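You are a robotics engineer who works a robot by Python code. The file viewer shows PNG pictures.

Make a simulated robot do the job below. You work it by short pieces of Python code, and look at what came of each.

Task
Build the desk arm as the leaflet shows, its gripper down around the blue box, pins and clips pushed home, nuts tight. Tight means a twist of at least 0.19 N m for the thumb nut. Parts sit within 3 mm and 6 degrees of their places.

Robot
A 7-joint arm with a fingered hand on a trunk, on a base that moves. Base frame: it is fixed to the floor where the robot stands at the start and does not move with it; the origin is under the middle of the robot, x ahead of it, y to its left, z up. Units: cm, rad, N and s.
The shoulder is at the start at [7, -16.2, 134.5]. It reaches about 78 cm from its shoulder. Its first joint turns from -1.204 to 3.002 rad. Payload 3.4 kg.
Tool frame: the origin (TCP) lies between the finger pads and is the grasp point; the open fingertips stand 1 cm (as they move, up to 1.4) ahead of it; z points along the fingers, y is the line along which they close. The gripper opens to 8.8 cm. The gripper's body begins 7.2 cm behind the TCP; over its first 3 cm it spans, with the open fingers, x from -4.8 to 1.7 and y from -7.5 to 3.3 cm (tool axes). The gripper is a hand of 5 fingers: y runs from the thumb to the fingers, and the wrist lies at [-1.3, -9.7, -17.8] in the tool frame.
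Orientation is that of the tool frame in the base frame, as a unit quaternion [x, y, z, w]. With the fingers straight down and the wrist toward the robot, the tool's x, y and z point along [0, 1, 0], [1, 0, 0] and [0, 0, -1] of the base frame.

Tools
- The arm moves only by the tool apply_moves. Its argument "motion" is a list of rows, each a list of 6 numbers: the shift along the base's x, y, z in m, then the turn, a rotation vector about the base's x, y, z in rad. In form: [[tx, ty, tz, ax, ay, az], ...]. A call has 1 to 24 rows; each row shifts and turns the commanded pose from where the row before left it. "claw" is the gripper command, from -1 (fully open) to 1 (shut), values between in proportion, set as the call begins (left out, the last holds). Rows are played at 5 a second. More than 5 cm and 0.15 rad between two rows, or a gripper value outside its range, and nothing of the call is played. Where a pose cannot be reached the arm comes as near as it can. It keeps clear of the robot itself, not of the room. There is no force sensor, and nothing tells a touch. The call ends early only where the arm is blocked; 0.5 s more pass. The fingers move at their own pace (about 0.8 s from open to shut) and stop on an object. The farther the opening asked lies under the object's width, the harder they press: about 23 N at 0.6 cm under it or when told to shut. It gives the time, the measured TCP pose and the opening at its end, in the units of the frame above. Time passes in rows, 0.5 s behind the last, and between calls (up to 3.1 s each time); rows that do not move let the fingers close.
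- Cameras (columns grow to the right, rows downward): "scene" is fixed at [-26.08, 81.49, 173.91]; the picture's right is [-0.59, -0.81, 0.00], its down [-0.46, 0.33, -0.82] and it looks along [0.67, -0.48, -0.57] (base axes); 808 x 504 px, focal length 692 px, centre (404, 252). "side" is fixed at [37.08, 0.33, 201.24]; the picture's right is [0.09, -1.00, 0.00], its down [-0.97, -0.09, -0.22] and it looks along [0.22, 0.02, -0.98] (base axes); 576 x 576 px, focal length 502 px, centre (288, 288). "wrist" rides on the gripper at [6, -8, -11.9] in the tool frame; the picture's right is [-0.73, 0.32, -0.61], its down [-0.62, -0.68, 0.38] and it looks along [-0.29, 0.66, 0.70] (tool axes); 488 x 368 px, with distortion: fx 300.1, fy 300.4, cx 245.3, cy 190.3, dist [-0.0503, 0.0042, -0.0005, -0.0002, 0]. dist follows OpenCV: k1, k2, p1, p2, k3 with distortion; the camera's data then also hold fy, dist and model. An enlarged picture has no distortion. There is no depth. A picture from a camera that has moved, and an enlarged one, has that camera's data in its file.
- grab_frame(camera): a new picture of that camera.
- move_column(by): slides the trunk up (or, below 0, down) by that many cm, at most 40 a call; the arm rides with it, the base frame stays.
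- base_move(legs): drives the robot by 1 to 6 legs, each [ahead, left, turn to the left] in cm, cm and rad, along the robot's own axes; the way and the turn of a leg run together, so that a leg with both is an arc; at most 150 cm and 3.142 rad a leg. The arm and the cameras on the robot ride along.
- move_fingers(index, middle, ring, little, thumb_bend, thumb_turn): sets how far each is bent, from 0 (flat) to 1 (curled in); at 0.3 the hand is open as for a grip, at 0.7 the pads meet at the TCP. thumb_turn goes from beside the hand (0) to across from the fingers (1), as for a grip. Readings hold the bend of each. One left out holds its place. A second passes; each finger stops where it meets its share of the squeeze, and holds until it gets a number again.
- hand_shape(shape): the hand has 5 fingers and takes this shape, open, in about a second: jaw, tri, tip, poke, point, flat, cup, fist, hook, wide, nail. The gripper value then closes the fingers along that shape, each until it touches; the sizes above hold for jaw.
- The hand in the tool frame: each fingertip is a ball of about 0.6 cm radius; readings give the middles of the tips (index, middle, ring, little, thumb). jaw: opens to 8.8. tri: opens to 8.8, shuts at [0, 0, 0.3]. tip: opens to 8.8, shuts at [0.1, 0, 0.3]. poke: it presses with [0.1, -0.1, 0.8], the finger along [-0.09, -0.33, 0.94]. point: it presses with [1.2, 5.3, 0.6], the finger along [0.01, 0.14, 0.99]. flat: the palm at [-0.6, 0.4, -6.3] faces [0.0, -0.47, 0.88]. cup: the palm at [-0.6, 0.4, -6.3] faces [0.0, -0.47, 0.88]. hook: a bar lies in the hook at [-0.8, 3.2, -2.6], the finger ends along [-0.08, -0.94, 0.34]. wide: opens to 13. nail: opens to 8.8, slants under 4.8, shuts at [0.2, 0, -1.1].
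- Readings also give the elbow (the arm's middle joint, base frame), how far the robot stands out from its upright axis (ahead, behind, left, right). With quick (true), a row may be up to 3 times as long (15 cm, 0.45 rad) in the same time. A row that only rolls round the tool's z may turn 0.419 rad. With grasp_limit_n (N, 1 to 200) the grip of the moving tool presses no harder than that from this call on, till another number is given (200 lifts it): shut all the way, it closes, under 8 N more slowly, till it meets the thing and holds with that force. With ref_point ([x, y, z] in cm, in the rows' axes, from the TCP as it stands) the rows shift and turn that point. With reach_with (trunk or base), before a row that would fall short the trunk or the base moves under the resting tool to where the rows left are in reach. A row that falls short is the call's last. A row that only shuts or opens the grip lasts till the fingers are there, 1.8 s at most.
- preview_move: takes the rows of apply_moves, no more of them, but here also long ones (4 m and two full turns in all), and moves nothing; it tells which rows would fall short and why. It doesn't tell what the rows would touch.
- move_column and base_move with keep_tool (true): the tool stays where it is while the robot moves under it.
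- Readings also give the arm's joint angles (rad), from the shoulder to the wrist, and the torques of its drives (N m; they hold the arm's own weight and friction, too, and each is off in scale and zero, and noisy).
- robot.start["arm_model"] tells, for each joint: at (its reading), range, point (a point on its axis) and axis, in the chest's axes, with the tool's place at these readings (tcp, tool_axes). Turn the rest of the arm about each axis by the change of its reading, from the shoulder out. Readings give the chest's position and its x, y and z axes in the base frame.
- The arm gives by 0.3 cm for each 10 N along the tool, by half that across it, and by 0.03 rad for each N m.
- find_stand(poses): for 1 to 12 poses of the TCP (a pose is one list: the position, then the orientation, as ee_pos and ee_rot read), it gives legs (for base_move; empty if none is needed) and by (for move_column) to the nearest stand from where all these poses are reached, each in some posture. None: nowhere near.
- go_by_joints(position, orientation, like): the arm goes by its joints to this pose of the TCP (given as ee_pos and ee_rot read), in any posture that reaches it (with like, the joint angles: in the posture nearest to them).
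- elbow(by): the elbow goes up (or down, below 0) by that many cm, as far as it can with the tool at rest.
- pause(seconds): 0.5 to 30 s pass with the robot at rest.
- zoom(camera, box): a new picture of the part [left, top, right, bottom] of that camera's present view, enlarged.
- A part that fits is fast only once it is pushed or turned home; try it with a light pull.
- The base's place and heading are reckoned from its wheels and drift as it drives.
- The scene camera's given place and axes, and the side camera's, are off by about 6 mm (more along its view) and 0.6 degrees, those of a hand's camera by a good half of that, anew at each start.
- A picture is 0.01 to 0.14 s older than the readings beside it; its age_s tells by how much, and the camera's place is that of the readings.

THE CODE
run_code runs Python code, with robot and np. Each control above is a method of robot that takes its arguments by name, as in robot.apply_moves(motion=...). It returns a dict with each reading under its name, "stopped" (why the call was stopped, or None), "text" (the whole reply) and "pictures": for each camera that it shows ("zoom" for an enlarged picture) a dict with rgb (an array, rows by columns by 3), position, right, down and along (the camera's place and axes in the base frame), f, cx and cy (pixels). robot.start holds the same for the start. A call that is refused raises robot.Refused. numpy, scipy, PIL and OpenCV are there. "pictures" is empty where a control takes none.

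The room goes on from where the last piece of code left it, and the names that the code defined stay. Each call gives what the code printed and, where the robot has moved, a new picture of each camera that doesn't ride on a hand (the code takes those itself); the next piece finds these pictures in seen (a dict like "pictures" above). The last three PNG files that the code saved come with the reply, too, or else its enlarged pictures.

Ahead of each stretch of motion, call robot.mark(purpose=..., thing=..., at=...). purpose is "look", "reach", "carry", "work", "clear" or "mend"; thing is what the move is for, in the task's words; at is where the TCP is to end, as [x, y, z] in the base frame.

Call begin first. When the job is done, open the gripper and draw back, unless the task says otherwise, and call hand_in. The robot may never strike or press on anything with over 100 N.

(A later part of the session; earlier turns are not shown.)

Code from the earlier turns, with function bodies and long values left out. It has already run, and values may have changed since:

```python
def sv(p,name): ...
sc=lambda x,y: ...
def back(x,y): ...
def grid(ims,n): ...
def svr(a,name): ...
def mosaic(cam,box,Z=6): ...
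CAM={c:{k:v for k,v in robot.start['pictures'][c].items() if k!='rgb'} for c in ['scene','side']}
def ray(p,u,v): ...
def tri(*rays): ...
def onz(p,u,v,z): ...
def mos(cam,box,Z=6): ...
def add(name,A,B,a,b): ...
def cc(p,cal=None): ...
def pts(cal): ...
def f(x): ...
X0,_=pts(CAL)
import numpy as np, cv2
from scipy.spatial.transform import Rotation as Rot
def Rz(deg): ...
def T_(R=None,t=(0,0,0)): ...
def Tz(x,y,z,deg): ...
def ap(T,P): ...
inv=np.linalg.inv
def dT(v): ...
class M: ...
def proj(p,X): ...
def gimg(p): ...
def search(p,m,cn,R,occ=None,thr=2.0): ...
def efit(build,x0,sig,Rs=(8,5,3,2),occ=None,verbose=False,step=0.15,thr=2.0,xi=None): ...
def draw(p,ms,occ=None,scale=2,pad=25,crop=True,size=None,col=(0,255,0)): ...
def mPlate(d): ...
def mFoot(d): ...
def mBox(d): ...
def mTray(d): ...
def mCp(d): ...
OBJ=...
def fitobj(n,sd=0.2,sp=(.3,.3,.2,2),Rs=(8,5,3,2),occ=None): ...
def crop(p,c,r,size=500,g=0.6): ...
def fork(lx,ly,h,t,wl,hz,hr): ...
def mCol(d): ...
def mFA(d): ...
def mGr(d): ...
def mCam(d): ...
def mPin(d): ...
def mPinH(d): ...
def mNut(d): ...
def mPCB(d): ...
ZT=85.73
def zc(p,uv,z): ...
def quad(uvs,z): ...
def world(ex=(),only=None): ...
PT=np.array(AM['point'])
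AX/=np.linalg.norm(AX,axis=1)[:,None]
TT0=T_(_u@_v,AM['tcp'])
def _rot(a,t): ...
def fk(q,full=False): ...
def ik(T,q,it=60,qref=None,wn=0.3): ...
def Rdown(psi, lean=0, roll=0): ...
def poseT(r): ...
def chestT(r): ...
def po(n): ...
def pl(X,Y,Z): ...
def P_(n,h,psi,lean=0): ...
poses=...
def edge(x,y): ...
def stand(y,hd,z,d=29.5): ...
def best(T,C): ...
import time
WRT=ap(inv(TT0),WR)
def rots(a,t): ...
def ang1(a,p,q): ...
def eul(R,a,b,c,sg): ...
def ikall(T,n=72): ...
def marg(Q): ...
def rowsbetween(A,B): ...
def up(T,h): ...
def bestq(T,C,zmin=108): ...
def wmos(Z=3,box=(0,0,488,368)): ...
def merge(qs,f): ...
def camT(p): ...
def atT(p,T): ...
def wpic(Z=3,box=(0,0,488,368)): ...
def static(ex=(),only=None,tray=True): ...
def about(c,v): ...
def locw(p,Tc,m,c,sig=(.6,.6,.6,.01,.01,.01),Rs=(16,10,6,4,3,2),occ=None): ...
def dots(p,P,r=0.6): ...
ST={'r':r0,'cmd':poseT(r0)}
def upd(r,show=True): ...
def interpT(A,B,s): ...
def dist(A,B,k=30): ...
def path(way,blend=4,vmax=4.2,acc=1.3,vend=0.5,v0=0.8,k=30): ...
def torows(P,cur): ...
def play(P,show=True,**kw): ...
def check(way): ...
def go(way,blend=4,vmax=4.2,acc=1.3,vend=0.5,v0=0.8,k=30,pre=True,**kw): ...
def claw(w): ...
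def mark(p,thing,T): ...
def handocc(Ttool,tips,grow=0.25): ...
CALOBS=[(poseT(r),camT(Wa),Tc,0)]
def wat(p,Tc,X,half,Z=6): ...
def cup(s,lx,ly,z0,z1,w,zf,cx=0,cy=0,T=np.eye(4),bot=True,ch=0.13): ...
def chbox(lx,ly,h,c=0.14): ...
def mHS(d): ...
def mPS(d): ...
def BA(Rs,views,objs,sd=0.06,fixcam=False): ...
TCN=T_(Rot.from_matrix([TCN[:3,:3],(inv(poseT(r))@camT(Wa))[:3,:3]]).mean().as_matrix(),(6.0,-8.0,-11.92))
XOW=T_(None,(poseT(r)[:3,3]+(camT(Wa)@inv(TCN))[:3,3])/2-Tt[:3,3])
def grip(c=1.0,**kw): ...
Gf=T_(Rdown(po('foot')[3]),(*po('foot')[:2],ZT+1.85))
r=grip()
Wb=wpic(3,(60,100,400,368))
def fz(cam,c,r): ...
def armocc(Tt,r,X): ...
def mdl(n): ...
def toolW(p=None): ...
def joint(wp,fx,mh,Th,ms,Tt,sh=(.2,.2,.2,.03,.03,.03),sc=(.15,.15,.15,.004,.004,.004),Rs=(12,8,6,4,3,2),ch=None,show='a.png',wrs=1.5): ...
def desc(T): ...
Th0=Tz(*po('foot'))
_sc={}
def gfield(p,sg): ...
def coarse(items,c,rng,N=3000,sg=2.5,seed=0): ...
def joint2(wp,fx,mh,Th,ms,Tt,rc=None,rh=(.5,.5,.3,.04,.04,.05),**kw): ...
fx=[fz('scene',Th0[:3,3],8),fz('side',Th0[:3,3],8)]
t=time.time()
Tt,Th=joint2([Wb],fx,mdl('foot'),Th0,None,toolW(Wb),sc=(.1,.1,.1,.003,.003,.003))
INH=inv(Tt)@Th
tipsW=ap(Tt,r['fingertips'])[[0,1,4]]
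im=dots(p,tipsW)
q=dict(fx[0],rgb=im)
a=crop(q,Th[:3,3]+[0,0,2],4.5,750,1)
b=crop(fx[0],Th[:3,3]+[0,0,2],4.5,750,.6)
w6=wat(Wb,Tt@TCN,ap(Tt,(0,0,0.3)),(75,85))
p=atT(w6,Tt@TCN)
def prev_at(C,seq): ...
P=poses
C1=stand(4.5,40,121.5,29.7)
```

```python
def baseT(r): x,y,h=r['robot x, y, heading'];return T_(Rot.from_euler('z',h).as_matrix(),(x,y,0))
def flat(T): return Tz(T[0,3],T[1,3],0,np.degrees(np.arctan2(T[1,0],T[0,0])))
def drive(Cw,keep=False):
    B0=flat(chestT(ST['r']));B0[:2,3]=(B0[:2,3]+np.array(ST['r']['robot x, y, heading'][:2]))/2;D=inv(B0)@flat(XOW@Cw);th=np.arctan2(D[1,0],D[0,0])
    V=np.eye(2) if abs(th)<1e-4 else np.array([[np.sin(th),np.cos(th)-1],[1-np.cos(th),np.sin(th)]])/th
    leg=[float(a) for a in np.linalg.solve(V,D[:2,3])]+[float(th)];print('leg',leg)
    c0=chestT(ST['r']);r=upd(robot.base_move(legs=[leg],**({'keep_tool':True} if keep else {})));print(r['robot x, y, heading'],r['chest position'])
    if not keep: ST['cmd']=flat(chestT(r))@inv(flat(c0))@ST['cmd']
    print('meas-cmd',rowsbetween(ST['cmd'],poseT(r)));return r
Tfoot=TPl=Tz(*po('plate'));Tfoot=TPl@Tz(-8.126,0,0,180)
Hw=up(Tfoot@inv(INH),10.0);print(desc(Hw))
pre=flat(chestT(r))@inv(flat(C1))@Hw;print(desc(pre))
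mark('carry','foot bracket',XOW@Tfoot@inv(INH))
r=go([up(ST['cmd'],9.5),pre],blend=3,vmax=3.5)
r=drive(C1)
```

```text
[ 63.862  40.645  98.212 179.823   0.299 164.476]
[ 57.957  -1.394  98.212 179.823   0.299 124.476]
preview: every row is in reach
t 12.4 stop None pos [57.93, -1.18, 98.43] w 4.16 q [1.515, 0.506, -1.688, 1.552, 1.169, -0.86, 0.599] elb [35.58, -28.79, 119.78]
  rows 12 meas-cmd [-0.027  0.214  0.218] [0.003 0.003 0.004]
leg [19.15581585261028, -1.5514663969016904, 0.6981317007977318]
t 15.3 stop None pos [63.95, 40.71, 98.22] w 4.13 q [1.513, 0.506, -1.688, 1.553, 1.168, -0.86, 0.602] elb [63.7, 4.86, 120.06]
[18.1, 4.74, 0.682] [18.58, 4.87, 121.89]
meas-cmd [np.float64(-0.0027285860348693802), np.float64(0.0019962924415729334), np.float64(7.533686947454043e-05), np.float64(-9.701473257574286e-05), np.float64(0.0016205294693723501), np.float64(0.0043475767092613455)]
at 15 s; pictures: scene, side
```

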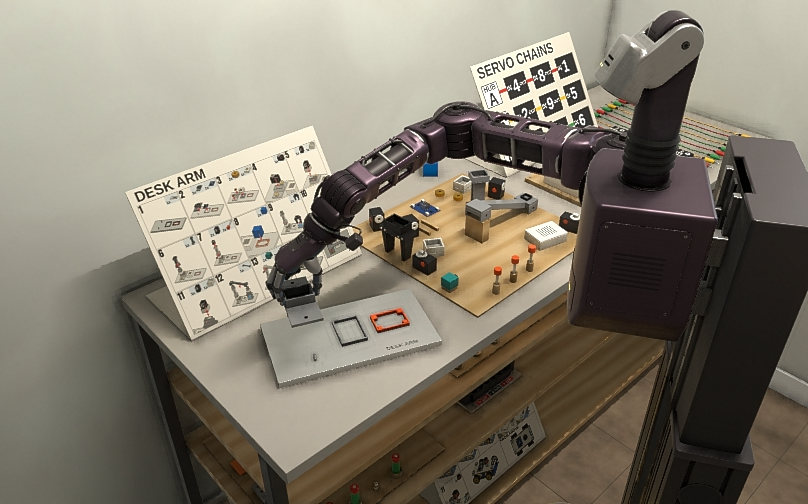

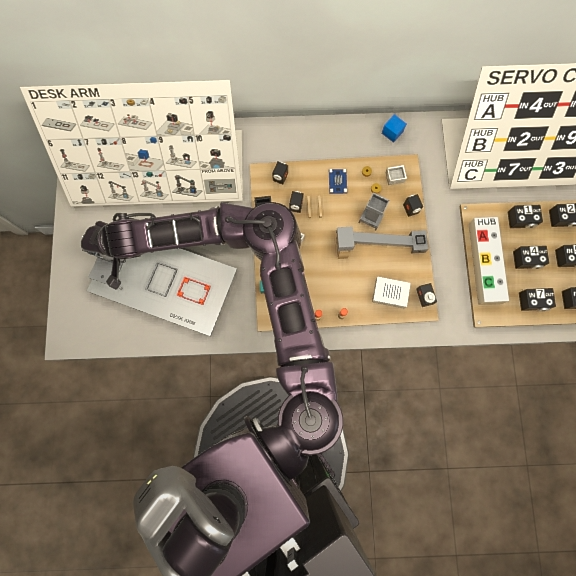

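```python
print(r['fingertips'],r['bend'])
Wc=wpic(3,(0,60,400,368));Tt=toolW(Wc);Th=Tt@INH
fx=[fz('scene',Th[:3,3],9),fz('side',Th[:3,3],9)]
sv(Wc,'b.png');svr(crop(fx[0],Th[:3,3]+[0,0,2],8,900),'c.png')
Tt,Th=joint2([Wc],fx,mdl('foot'),Th,mdl('plate').moved(TPl),Tt,rc=(1,1,.3,.005,.005,.02),rh=(.6,.6,.6,.15,.15,.1),sc=(.3,.3,.15,.004,.004,.01),sh=(.2,.2,.2,.05,.05,.05))
print(desc(Th),desc(Tt),desc(inv(Tt)@Th),desc(INH))
```

```text
[[0.76, 2.86, 0.34], [-0.74, 2.92, 0.3], [-2.09, -0.41, -5.5], [-3.09, -0.48, -5.87], [0.03, -2.97, 0.26]] [0.49, 0.49, 1.0, 1.0, 0.55, 1.0]
fit cam [-0.045  0.062 -0.037 -0.005 -0.003  0.001] part [-0.011 -0.03   0.081 -0.     0.002  0.   ] n [129, 366, 372, 141] med 0.38 inl 0.88 sd [0.007 0.009 0.018 0.003 0.002 0.001]
[64.123 40.864 96.352 -0.398 -0.301 74.973] [ 64.068  41.304  98.068 179.923   0.125 164.455] [ -0.167  -0.412   1.716 179.728   0.225  89.483] [  -0.134   -0.47     1.688 -179.7     -0.174   89.425]
at 15 s; pictures: b.png, c.png, a.png
```

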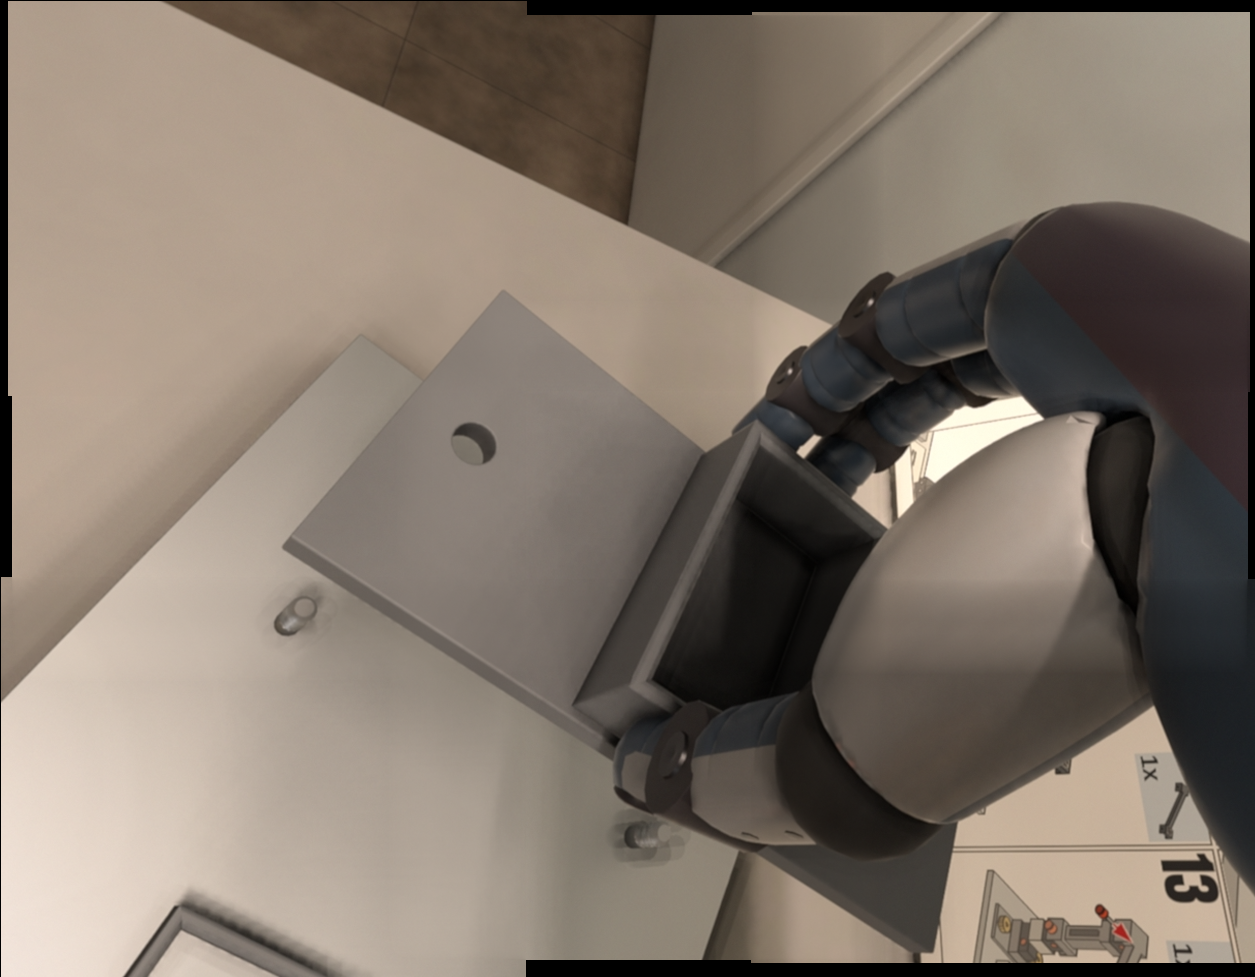

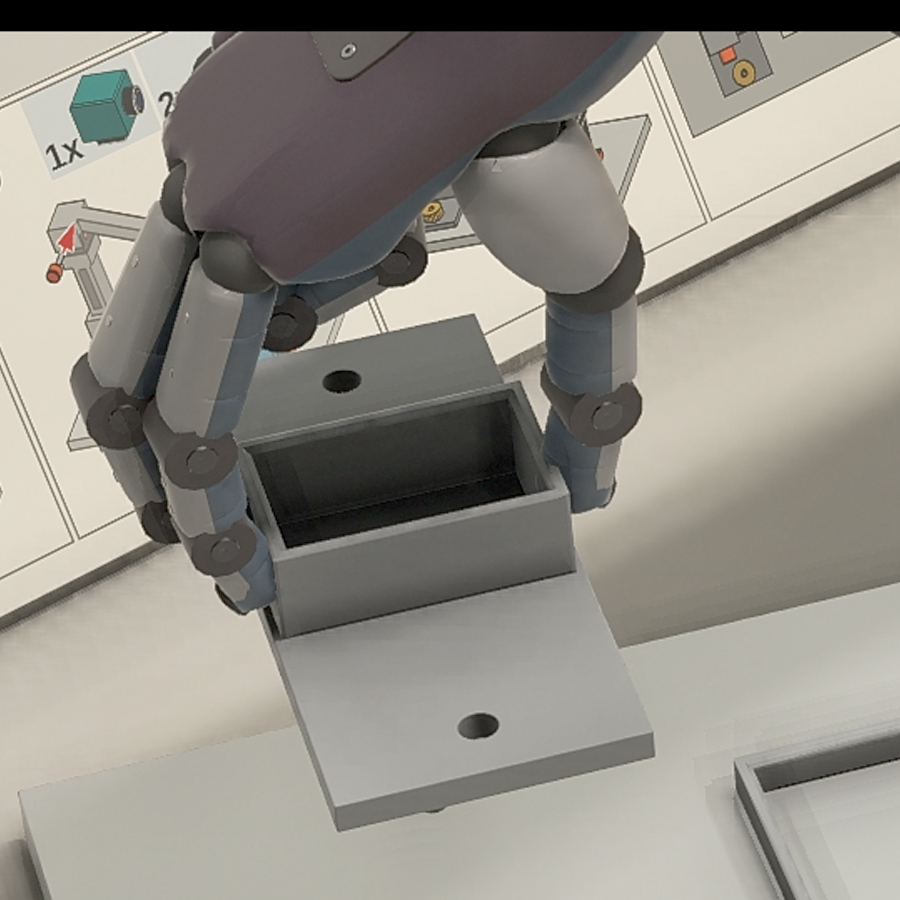

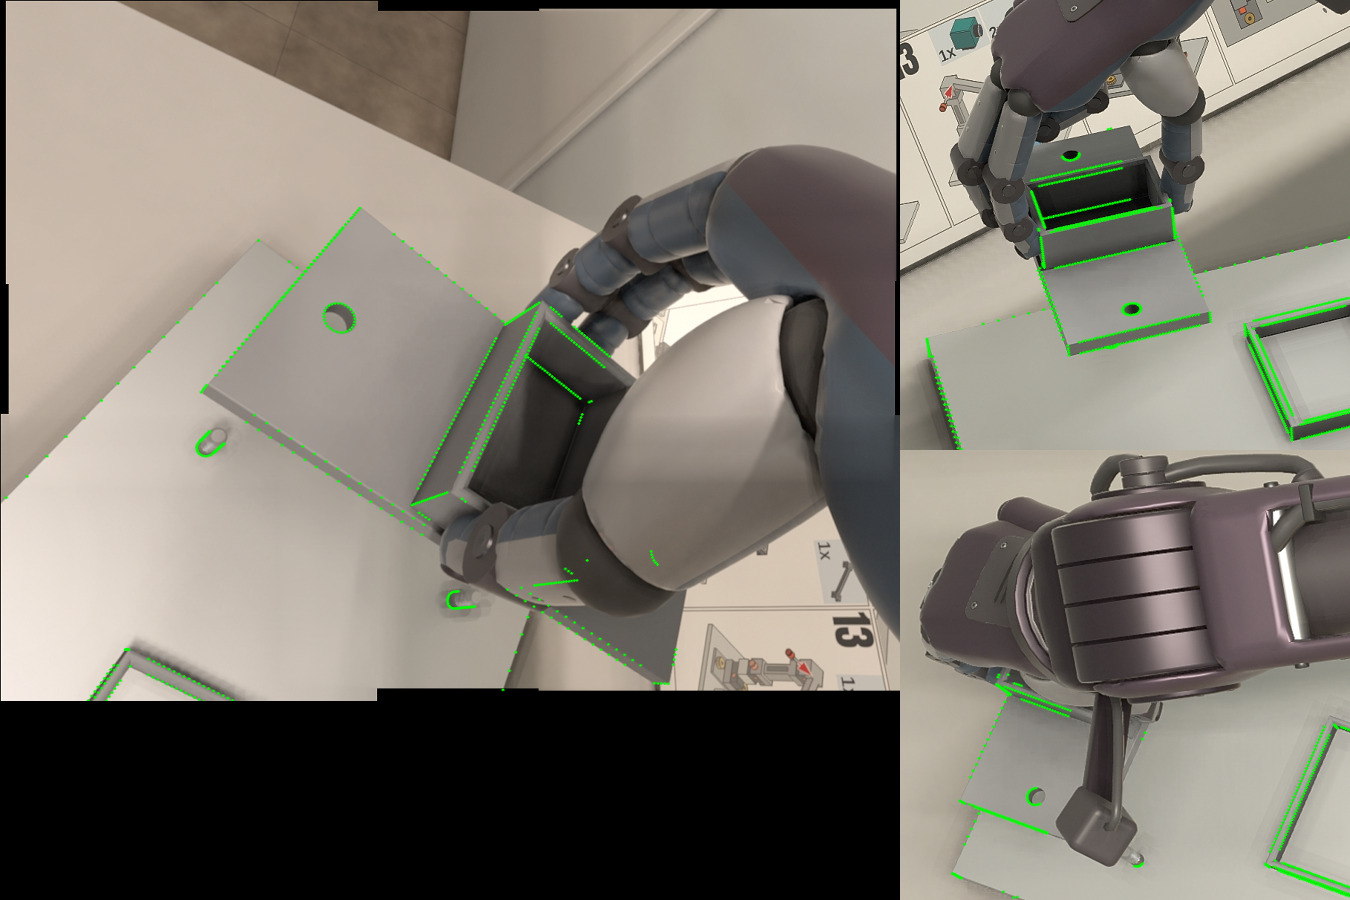

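```python
def setX(Tt,p=None):
    global XOW
    T=poseT(ST['r'])
    if p is not None: T=interpT(T,camT(p)@inv(TCN),0.5)
    XOW=T_(None,T[:3,3]-Tt[:3,3]);print('XOW',XOW[:3,3])
def toward(Th,Tgt,Tt):
    "commanded pose that takes the held part from Th to Tgt (world), tool now at Tt"
    N=Tgt@inv(Th)@Tt;c=ST['cmd']
    return T_(N[:3,:3]@Tt[:3,:3].T@c[:3,:3],c[:3,3]+N[:3,3]-Tt[:3,3])
def err(Th,Tgt): 
    d=desc(inv(Tgt)@Th);print('error in target frame (cm,deg)',d);return d
setX(Tt,Wc);CALOBS.append((poseT(r),camT(Wc),Tt@TCN,1));INH=inv(Tt)@Th
r=go(toward(Th,up(Tfoot,2.0),Tt),vmax=2.5)
def look(n,ms,box=(40,100,340,368),rad=8,side=True,Z=3,mh=None,**kw):
    global Wc,Tt,Th,INH,fx
    Wc=wpic(Z,box);Tt=toolW(Wc);Th=Tt@INH
    fx=[fz('scene',Th[:3,3]*.5+Tt[:3,3]*.5,rad)]+([fz('side',Th[:3,3]*.5+Tt[:3,3]*.5,rad)] if side else [])
    kw.setdefault('rc',(.4,.4,.3,.004,.004,.008));kw.setdefault('rh',(.3,.3,.3,.03,.03,.03))
    Tt,Th=joint2([Wc],fx,mh or mdl(n),Th,ms,Tt,**kw);print('in hand',desc(inv(Tt)@Th),'was',desc(INH));INH=inv(Tt)@Th
    print('tool-XOW residual',Tt[:3,3]-toolW(Wc)[:3,3])
look('foot',mdl('plate').moved(TPl),box=(0,60,400,368));err(Th,Tfoot)
```

```text
XOW [-0.099 -0.616  0.176]
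preview: every row is in reach
t 16.7 stop None pos [63.78, 39.89, 90.4] w 4.13 q [1.354, 0.489, -1.714, 1.487, 1.023, -0.749, 0.628] elb [62.87, 5.03, 115.31]
  rows 5 meas-cmd [-0.209  0.08   0.017] [0.002 0.002 0.003]
fit cam [-0.011 -0.009 -0.022  0.001 -0.001  0.002] part [ 0.013 -0.001  0.037 -0.001 -0.003 -0.001] n [94, 351, 340, 138] med 0.36 inl 0.82 sd [0.007 0.009 0.02  0.004 0.003 0.002]
in hand [ -0.181  -0.418   1.702 179.606   0.205  89.467] was [ -0.167  -0.412   1.716 179.728   0.225  89.483]
tool-XOW residual [-0.006  0.072 -0.047]
error in target frame (cm,deg) [ 0.034 -0.033  2.005 -0.231  0.034 -0.006]
at 17 s; pictures: scene, side, a.png
```

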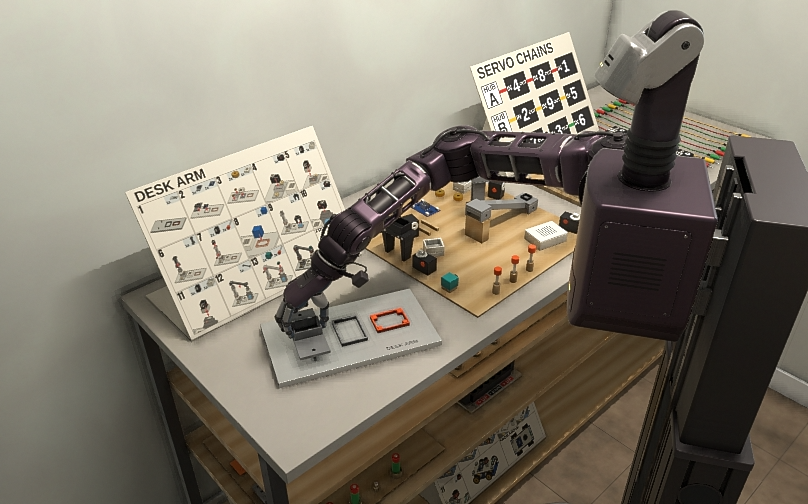

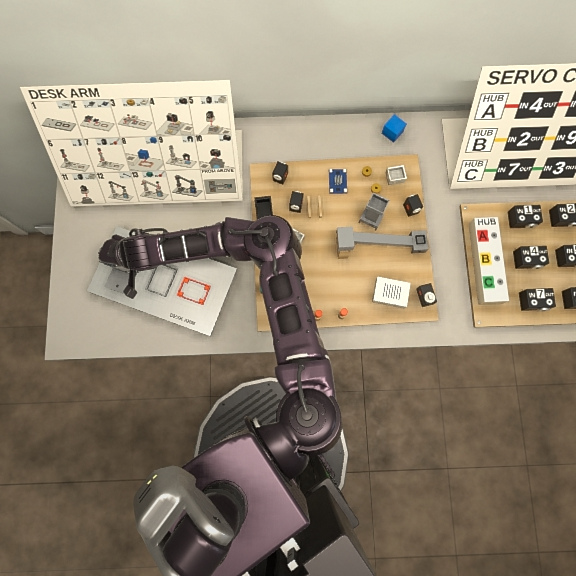

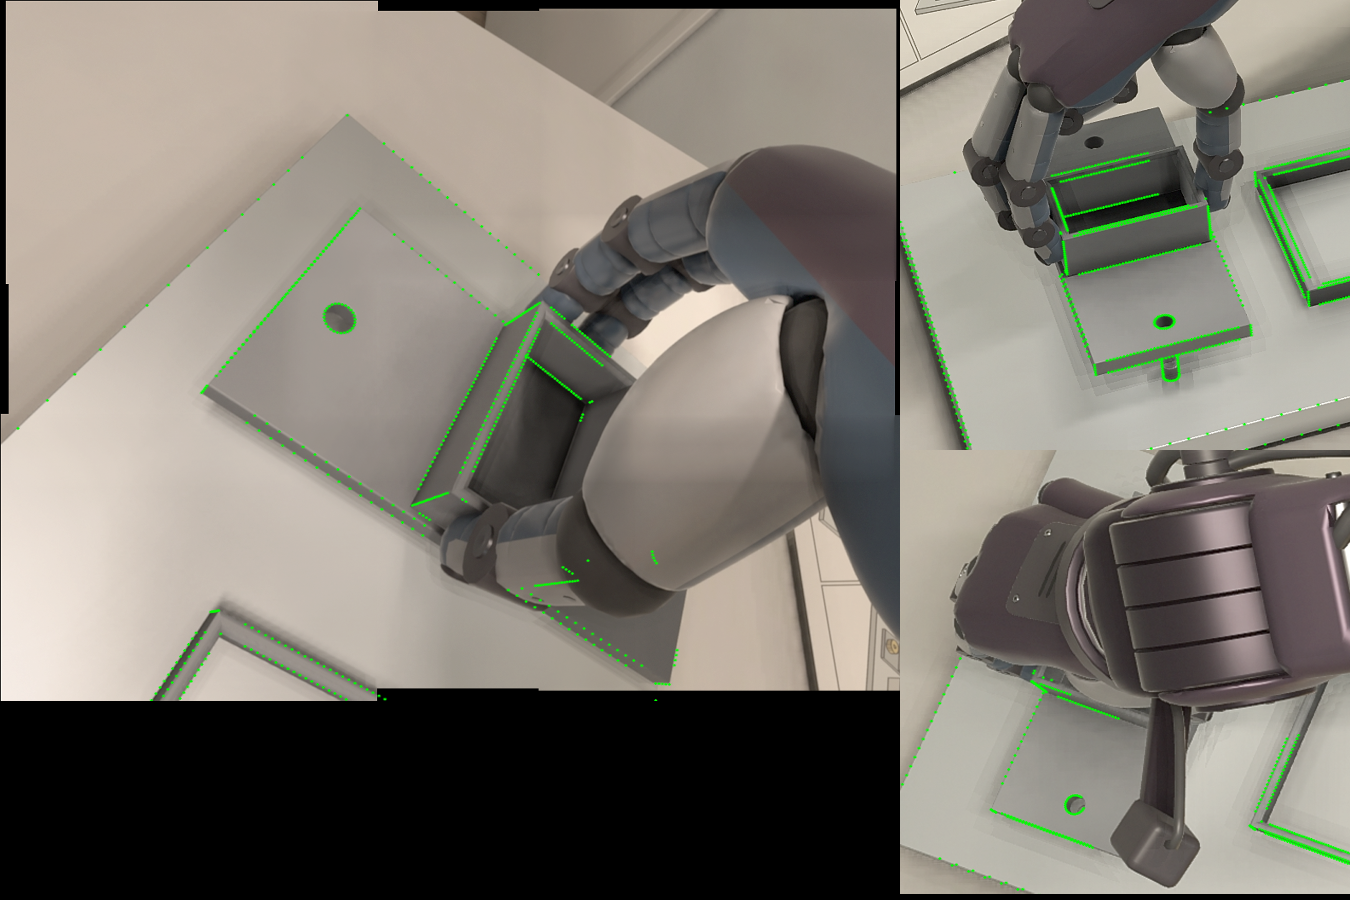

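```python
c=ST['cmd'];N=toward(Th,up(Tfoot,1.7),Tt)
r=go([N,up(N,-1.85)],blend=0.2,vmax=0.5,v0=0.3,vend=0.3);print(r['joint torques'])
look('foot',mdl('plate').moved(TPl),box=(0,60,400,368));err(Th,Tfoot)
```

```text
preview: every row is in reach
t 18.1 stop None pos [63.7, 39.94, 88.38] w 4.13 q [1.326, 0.476, -1.742, 1.449, 1.005, -0.698, 0.635] elb [62.69, 5.28, 114.51]
  rows 5 meas-cmd [-0.254  0.157  0.151] [0.002 0.004 0.007]
[13.89, 0.81, 3.88, 0.14, -0.03, 0.32, 0.0]
fit cam [-0.01  -0.003  0.     0.001 -0.001  0.001] part [ 0.011  0.007  0.021 -0.001 -0.004  0.   ] n [104, 354, 338, 143] med 0.38 inl 0.81 sd [0.007 0.01  0.021 0.004 0.003 0.002]
in hand [ -0.199  -0.414   1.69  179.233   0.139  89.436] was [ -0.181  -0.418   1.702 179.606   0.205  89.467]
tool-XOW residual [-0.071 -0.009 -0.034]
error in target frame (cm,deg) [-0.016  0.017  0.037 -0.195 -0.027 -0.   ]
at 18 s; pictures: scene, side, a.png
```

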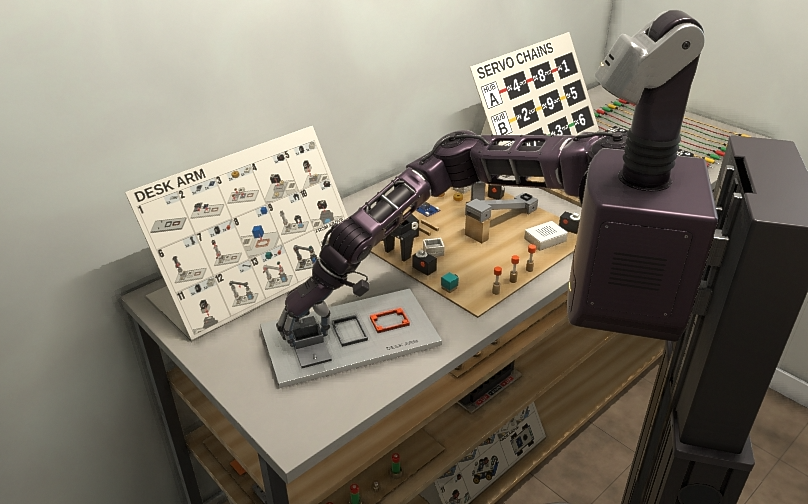

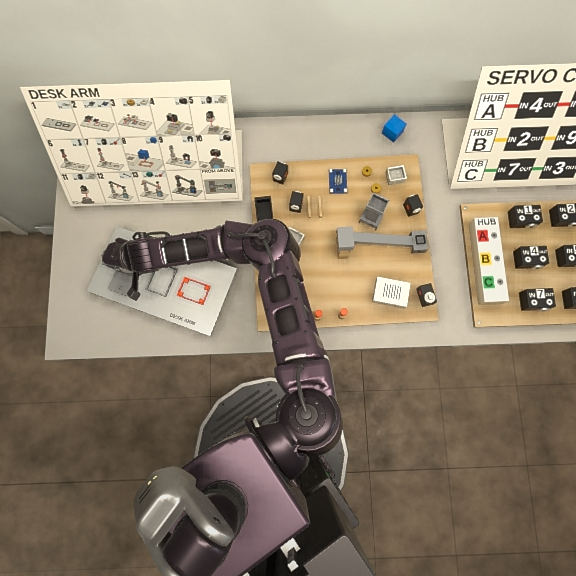

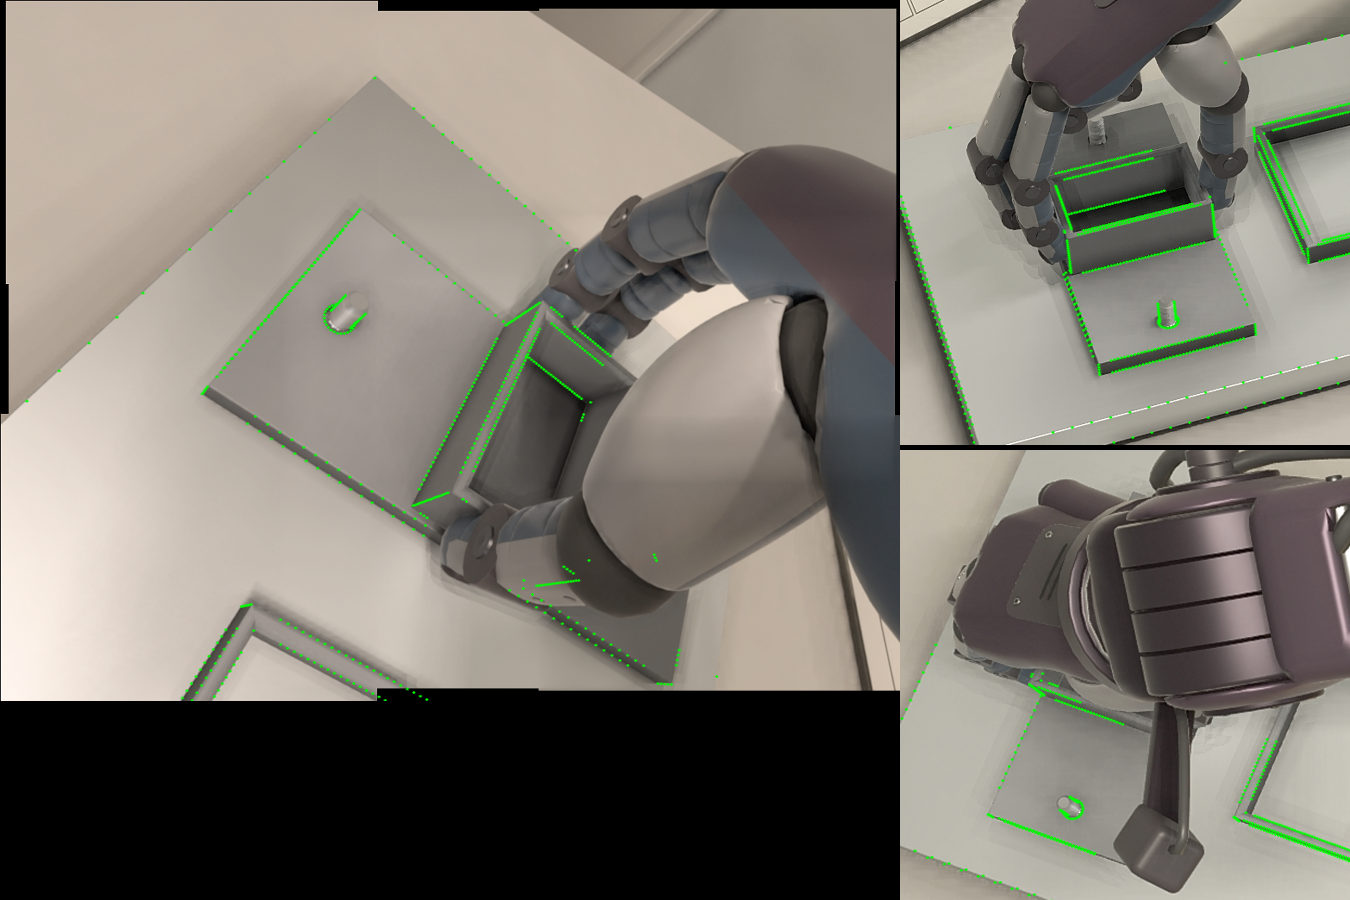

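```python
A7=inv(TT0)[:3,:3]@AX[6];FL=ap(inv(TT0),PT[6]);print(A7,FL,WRT)
def handprims(w,held=False):
    h=w/2+0.6;L=[]
    def cap(a,b,r): L.append(('c',np.array(a,float),np.array(b,float),r))
    bul=max(h+0.35,3.3) if w>3 else h+0.35+ (3.3-2.45)
    for x0,x1,e in ((0.7,1.0,0),(-0.7,-0.9,0.7)):
        tip=(x0,h,0.35);dip=(x0,h+0.5+e*.4+max(0,3-h)*.3,-1.3);pip=(x1,min(4.6+e,max(h+0.3+e,2.9+e)),-3.6);mcp=(x1,2.3+e*.5,-7.6)
        if not held: cap(tip,tip,0.62)
        cap((np.array(tip)+dip)/2,dip,0.68) if not held else None;cap(dip,pip,0.78) if not held else None;cap(pip,mcp,0.9)
    tip=(0,-h,0.35);ip=(0,-h-0.45,-1.4);mp=(0,-h*0.55-1.3,-4.3)
    if not held: cap(tip,ip,0.75);cap(ip,mp,0.9)
    cap(mp,(0,-2.8,-8.0),1.5)
    cap((-2.4,2.3,-7.4),(-2.3,1.9,-3.2),0.85);cap((-2.3,1.9,-3.2),(-2.1,-0.4,-3.6),0.75);cap((-3.9,1.2,-7.4),(-3.6,1.4,-3.8),0.8);cap((-3.6,1.4,-3.8),(-3.1,-0.6,-4.2),0.7)
    for x in (0.3,-1.5,-3.3): cap((x,1.6,-8.4),(x*.7-.4,-4.6,-11.2),1.65)
    L.append(('y',FL+A7*1.8,WRT,3.9));cap(WRT,WRT,4.8)
    c=ap(TCN,(0,0,-1.1));cap(c,c,2.0);cap(c,(1,-7.5,-14.8),1.2)
    return L
def sdf(L,P):
    out=np.full(len(P),1e9)
    for k,a,b,r in L:
        d=b-a;l2=d@d+1e-9;t=(P-a)@d/l2
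        if k=='c': s=np.linalg.norm(P-a-np.clip(t,0,1)[:,None]*d,axis=1)-r
        else:
            rr=np.linalg.norm(P-a-t[:,None]*d,axis=1)-r;zz=(np.abs(t-.5)-.5)*np.sqrt(l2);s=np.minimum(np.maximum(rr,zz),0)+np.hypot(np.maximum(rr,0),np.maximum(zz,0))
        out=np.minimum(out,s)
    return out
def surf(m,st=0.4):
    P=[]
    for T,h in m.sol:
        g=[np.linspace(-a,a,max(2,int(2*a/st)+1)) for a in h];Gd=np.stack(np.meshgrid(*g),-1).reshape(-1,3);P.append(ap(T,Gd[(np.abs(np.abs(Gd)-h)<1e-6).any(1)]))
    for a,b,r,_ in m.cyl:
        ax=(b-a)/np.linalg.norm(b-a);u=np.cross(ax,[.3,.5,.8]);u/=np.linalg.norm(u);v=np.cross(ax,u);t=np.linspace(0,6.28,14)[:,None]
        for s in np.linspace(0,1,int(np.linalg.norm(b-a)/st)+2): P.append(a+(b-a)*s+r*(np.cos(t)*u+np.sin(t)*v))
    return np.vstack(P)
POSE={n:Tz(*po(n)) for n in OBJ}
EXTRA={'block':M().solid(2.6,5,0,5.7).moved(Tz(73.37,-9.3,ZT,-81.6))}
def quadpts(a,b,c):
    a,b,c=map(np.array,(a,b,c));return (a+np.linspace(0,1,45)[:,None,None]*(b-a)+np.linspace(0,1,32)[None,:,None]*(c-a)).reshape(-1,3)
LEAF=quadpts(X0['leaf2'][1],X0['leaf2'][0],X0['leaf1'][0])
l2=[tri(ray(cc(dict(CAM['side'],cam='side')),*a),ray(cc(dict(CAM['scene'],cam='scene')),*b)) for a,b in [((450,189),(506,176.5)),((482,66.5),(470.5,66.5))]];print(l2)
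LEAF2=quadpts(l2[0][0],l2[0][0]+30*np.array([0.145,-0.99,0]),l2[1][0])
def world(ex=(),only=None):
    m=M()
    for n in OBJ:
        if n not in ex and n!='tray' and (only is None or n in only): m.add(mdl(n),POSE[n])
    return m
_sp={}
def obst(ex=()):
    o={'leaf':LEAF,'leaf2':LEAF2,'block':surf(EXTRA['block'])}
    for n in OBJ:
        if n in ex or n=='tray': continue
        if n not in _sp: _sp[n]=surf(mdl(n),0.9 if n=='plate' else 0.35)
        o[n]=ap(POSE[n],_sp[n])
    return o
def clear(Ts,w,ex=(),held=None,lim=2.5):
    if not isinstance(Ts,list): Ts=[Ts]
    L=handprims(w);O=obst(ex);res={}
    if held is not None:
        hp=surf(held,0.8);from scipy.spatial import cKDTree;kd=cKDTree(hp)
    for k,T in enumerate(Ts):
        Ti=inv(T)
        for n,P in O.items():
            Q=ap(Ti,P);Q=Q[np.linalg.norm(Q-[0,-4,-8],axis=1)<26]
            if len(Q)==0: continue
            d=sdf(L,Q).min()
            if held is not None: d=min(d,kd.query(Q)[0].min())
            if d<lim and d<res.get(n,(9,))[0]: res[n]=(round(float(d),2),k)
    print('clearance',res,'of',len(Ts));return res
def showprims(p,T,L):
    im=p['rgb'].copy()
    for k,a,b,r in L:
        for s in np.linspace(0,1,3):
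            X=ap(T,a+(b-a)*s);u=proj(p,X);cv2.circle(im,(int(u[0]),int(u[1])),int(r*p['f']/((X-p['position'])@p['along'])),(0,255,0),1,cv2.LINE_AA)
    return im
POSE['foot']=Tfoot
a=cc(fz('scene',ap(Tt,(0,-4,-9)),15));b=cc(fz('side',ap(Tt,(0,-4,-9)),15))
svr(showprims(a,Tt,handprims(5.3)),'a.png');svr(showprims(b,Tt,handprims(5.3)),'b.png')
Gp=T_(Rdown(po('pcb')[3]+90),(*po('pcb')[:2],ZT+1.35))
clear(Gp,3.6,['pcb'])
for ps_ in (-30,-15,0,15,30,45,60): print(ps_);clear(T_(Rdown(ps_),(*po('nut1')[:2],ZT+1.2)),3.8,['nut1']);clear(T_(Rdown(ps_),(*po('nut0')[:2],ZT+1.2)),3.8,['nut0'])
```

```text
[-0.     0.602  0.799] [ -1.265  -6.38  -13.392] [ -1.265  -9.682 -17.79 ]
[(array([ 90.984, -34.733,  85.645]), [np.float64(0.14570832151997562), np.float64(0.14570832151997806)]), (array([105.644, -32.853, 111.85 ]), [np.float64(0.05718497613085379), np.float64(0.05718497613086)])]
clearance {'col': (2.2, 0)} of 1
-30
clearance {'cp2': (-0.33, 0), 'col': (-0.38, 0), 'nut0': (1.8, 0)} of 1
clearance {'cp2': (1.73, 0), 'col': (1.6, 0), 'nut1': (2.35, 0)} of 1
-15
clearance {'cp2': (0.26, 0), 'col': (-0.09, 0), 'nut0': (1.09, 0)} of 1
clearance {'cp2': (1.87, 0), 'col': (0.96, 0), 'nut1': (1.68, 0)} of 1
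0
clearance {'cp2': (1.02, 0), 'col': (-0.39, 0), 'nut0': (0.52, 0)} of 1
clearance {'cp2': (2.08, 0), 'col': (1.09, 0), 'nut1': (1.06, 0)} of 1
15
clearance {'cp2': (1.36, 0), 'col': (-0.09, 0), 'nut0': (0.3, 0)} of 1
clearance {'col': (1.96, 0), 'nut1': (0.58, 0)} of 1
30
clearance {'cp2': (1.69, 0), 'col': (0.52, 0), 'nut0': (0.34, 0)} of 1
clearance {'col': (0.74, 0), 'nut1': (0.41, 0)} of 1
45
clearance {'cp2': (1.91, 0), 'col': (0.82, 0), 'nut0': (0.17, 0)} of 1
clearance {'cp2': (2.25, 0), 'col': (0.51, 0), 'pcb': (2.32, 0), 'nut1': (0.58, 0)} of 1
60
clearance {'cp2': (2.08, 0), 'col': (2.3, 0), 'nut0': (0.48, 0)} of 1
clearance {'cp2': (1.64, 0), 'col': (1.08, 0), 'pcb': (1.94, 0), 'nut1': (1.08, 0)} of 1
at 18 s; pictures: a.png, b.png
```

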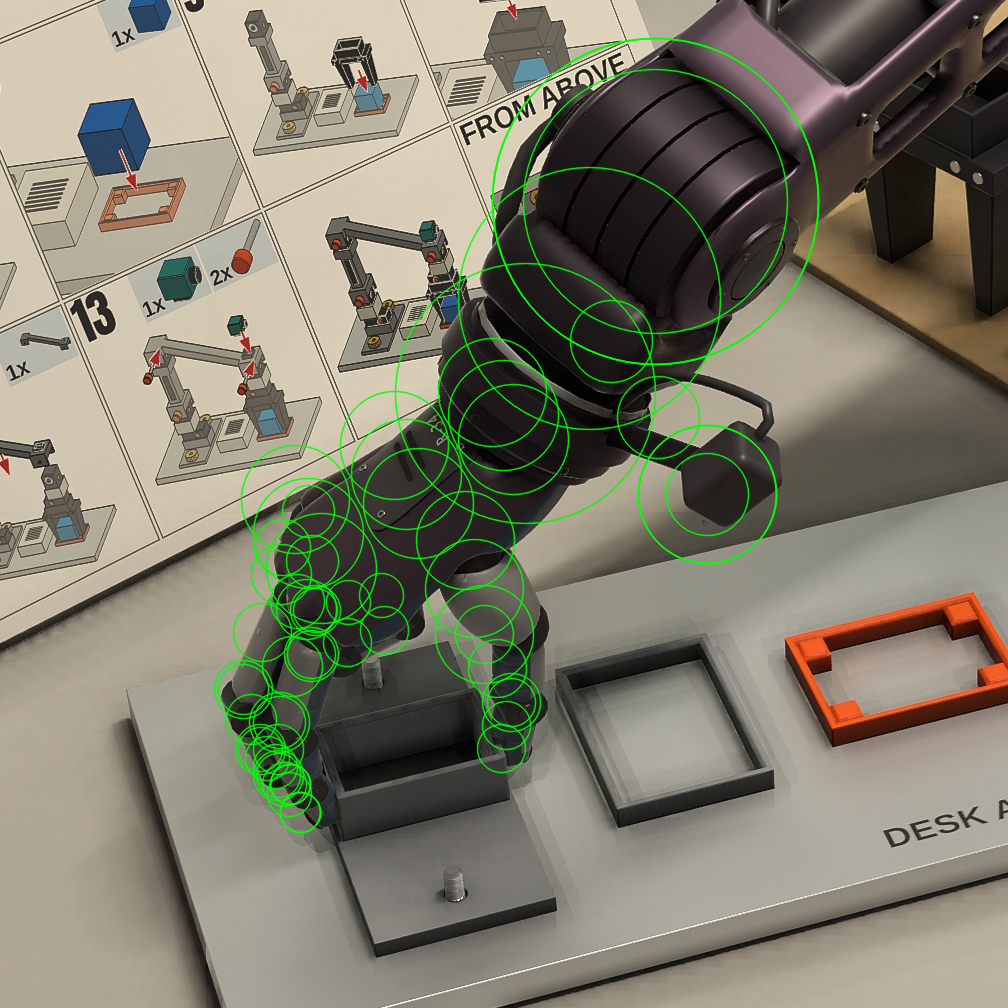

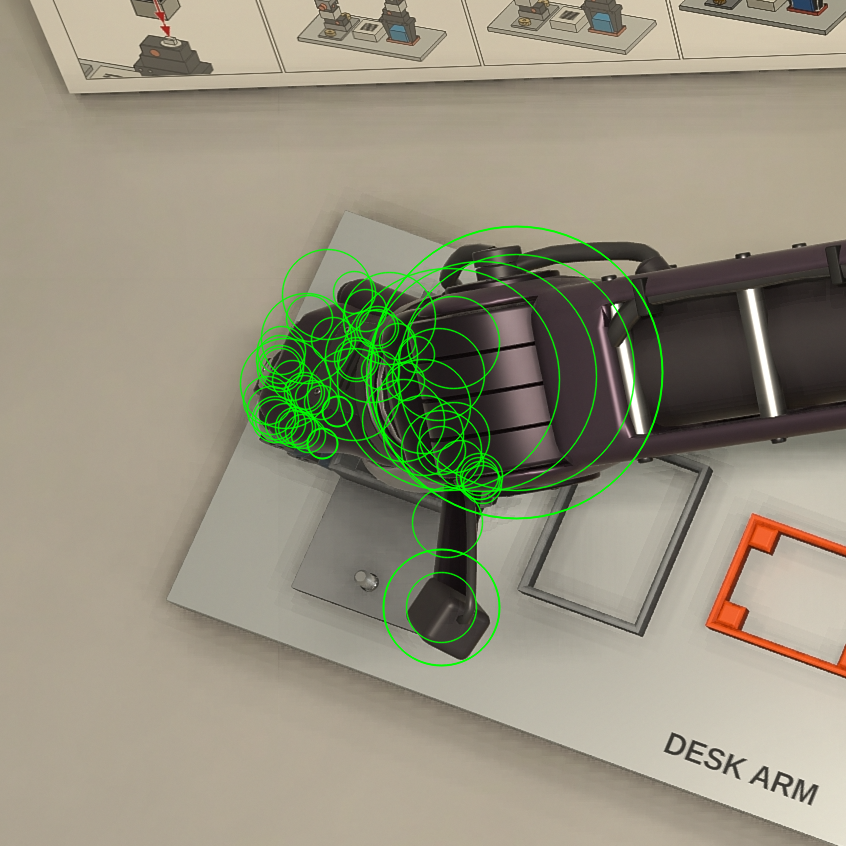

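```python
def release_go(way,w,n0=1,**kw):
    if not check(way): raise RuntimeError('not in reach')
    P=[ST['cmd']]*n0+path([ST['cmd']]+way,kw.pop('blend',5),kw.pop('vmax',4.6),kw.pop('acc',1.4),kw.pop('vend',0.6),kw.pop('v0',0.8));return play(P,claw=claw(w),**kw)
def atz(T,z): T=T.copy();T[2,3]=z;return T
def inW(P): return [inv(XOW)@T for T in P]
setX(Tt,Wc)
Gp=T_(Rdown(po('pcb')[3]+90),(*po('pcb')[:2],ZT+1.35))
H=XOW@up(Gp,5.5)
way=[up(ST['cmd'],6),atz(interpT(ST['cmd'],H,0.25),100.5),atz(interpT(ST['cmd'],H,0.92),100.5),H]
P=path([ST['cmd']]+way,5,4.6,1.4,.6);print(len(P));clear(inW(P),7,['foot'])
mark('reach','circuit board',XOW@Gp)
r=release_go(way,7.0)
def locate(names,box=(0,0,400,368),Z=3,rc=(.6,.6,.4,.005,.005,.012),tray=True,extra=None):
    global Wc,Tt
    Wc=wpic(Z,box);ms=static(only=names,tray=tray)
    if extra is not None: ms.add(extra)
    Tt,_=joint2([Wc],[],None,np.eye(4),ms,toolW(Wc),rc=rc,sc=(.2,.2,.2,.005,.005,.008));print('tool',desc(Tt),'resid',Tt[:3,3]-toolW(Wc)[:3,3]);setX(Tt,Wc)
    CALOBS.append((poseT(ST['r']),camT(Wc),Tt@TCN,STAND))
STAND=1
locate(['pcb','ps2','ps3','nut0','nut1','cp2','box'])
```

```text
XOW [-0.028 -0.607  0.209]
17
clearance {'plate': (1.5, 0)} of 17
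preview: every row is in reach
t 23.5 stop None pos [90.29, -7.6, 92.79] w 6.95 q [1.346, 1.398, -1.714, 1.33, 1.154, -0.677, 0.787] elb [58.77, -21.3, 119.67]
  rows 18 meas-cmd [-0.115  0.236  0.001] [0.007 0.002 0.01 ]
fit cam [ 0.004  0.006  0.004 -0.    -0.     0.001] part [0. 0. 0. 0. 0. 0.] n [610] med 0.25 inl 0.91 sd [0. 0. 0. 0. 0. 0.]
tool [  90.914   -7.325   92.652 -179.964   -0.231   96.954] resid [ 0.637 -0.327  0.052]
XOW [-0.665 -0.28   0.157]
at 23 s; pictures: scene, side, a.png
```

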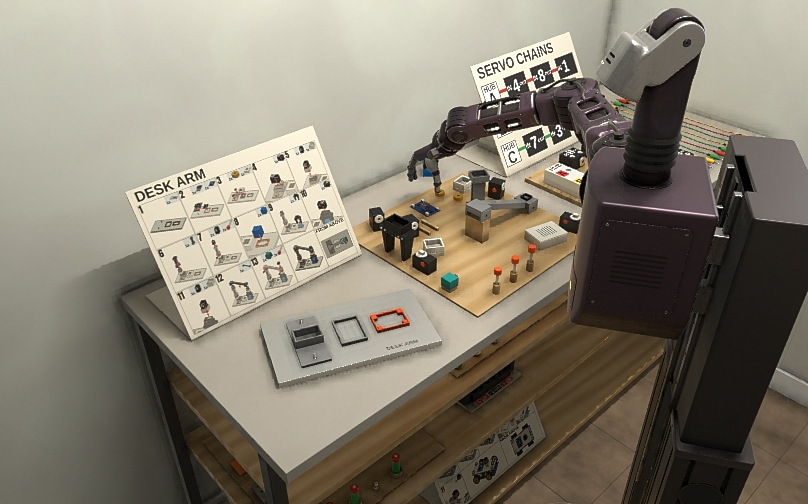

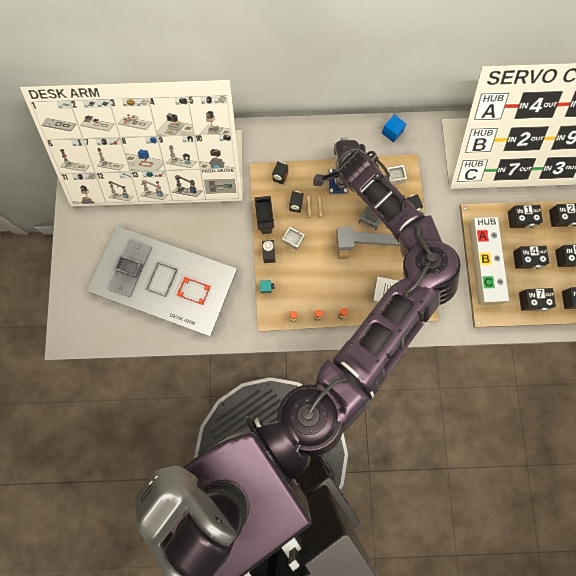

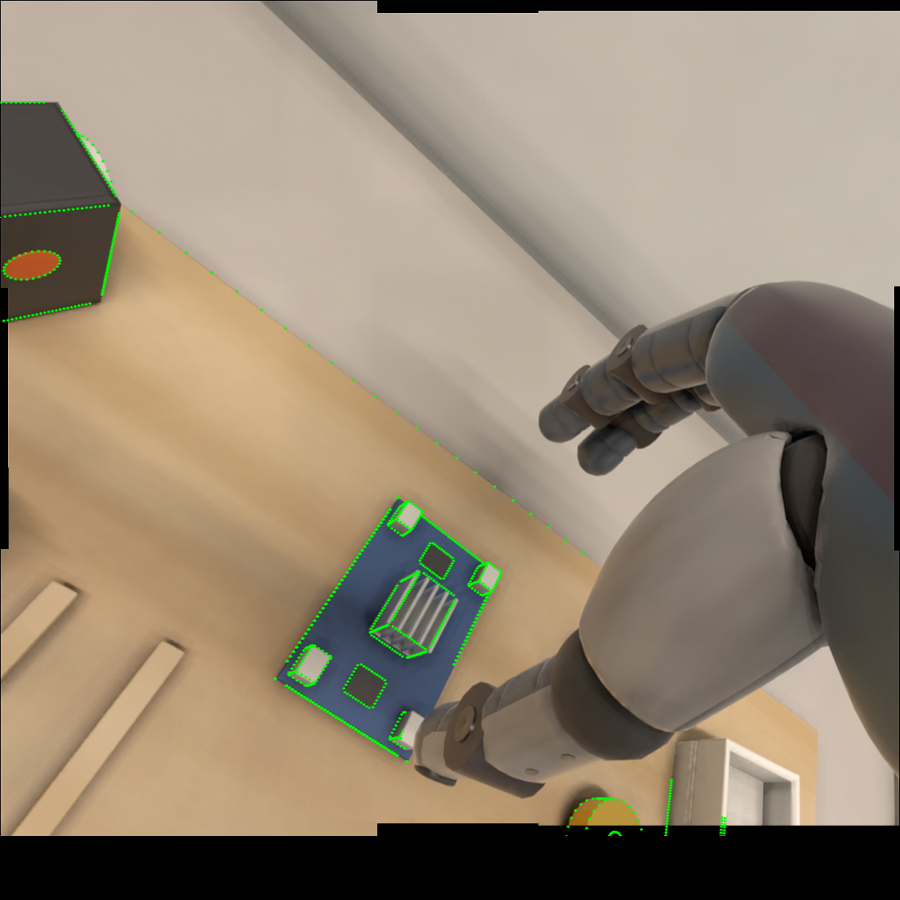

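```python
tipsW=ap(Tt,r['fingertips'])[[0,1,4]];print(r['fingertips'])
w6=wat(Wc,Tt@TCN,ap(Tt,(0,-0.5,0.3)),(75,95));p=atT(w6,Tt@TCN);p['rgb']=(255*(p['rgb']/255.)**0.6).astype(np.uint8);svr(dots(p,tipsW),'a.png');print(proj(p,tipsW))
s6=cc(fz('scene',Tt[:3,3],6));s6.update(rgb=cv2.resize((255*(s6['rgb']/255.)**0.6).astype(np.uint8),None,fx=3,fy=3,interpolation=cv2.INTER_CUBIC),f=s6['f']*3,cx=s6['cx']*3,cy=s6['cy']*3);svr(dots(s6,tipsW),'b.png');print(proj(s6,tipsW))
```

```text
[[0.71, 4.08, 0.46], [-0.73, 4.12, 0.27], [-2.09, -0.63, -4.6], [-3.06, -0.7, -5.21], [0.02, -4.18, 0.14]]
[[560.081 161.943]
 [674.51  240.386]
 [288.414 999.233]]
[[210.881 395.582]
 [286.246 347.608]
 [676.003 578.648]]
at 23 s; pictures: a.png, b.png
```

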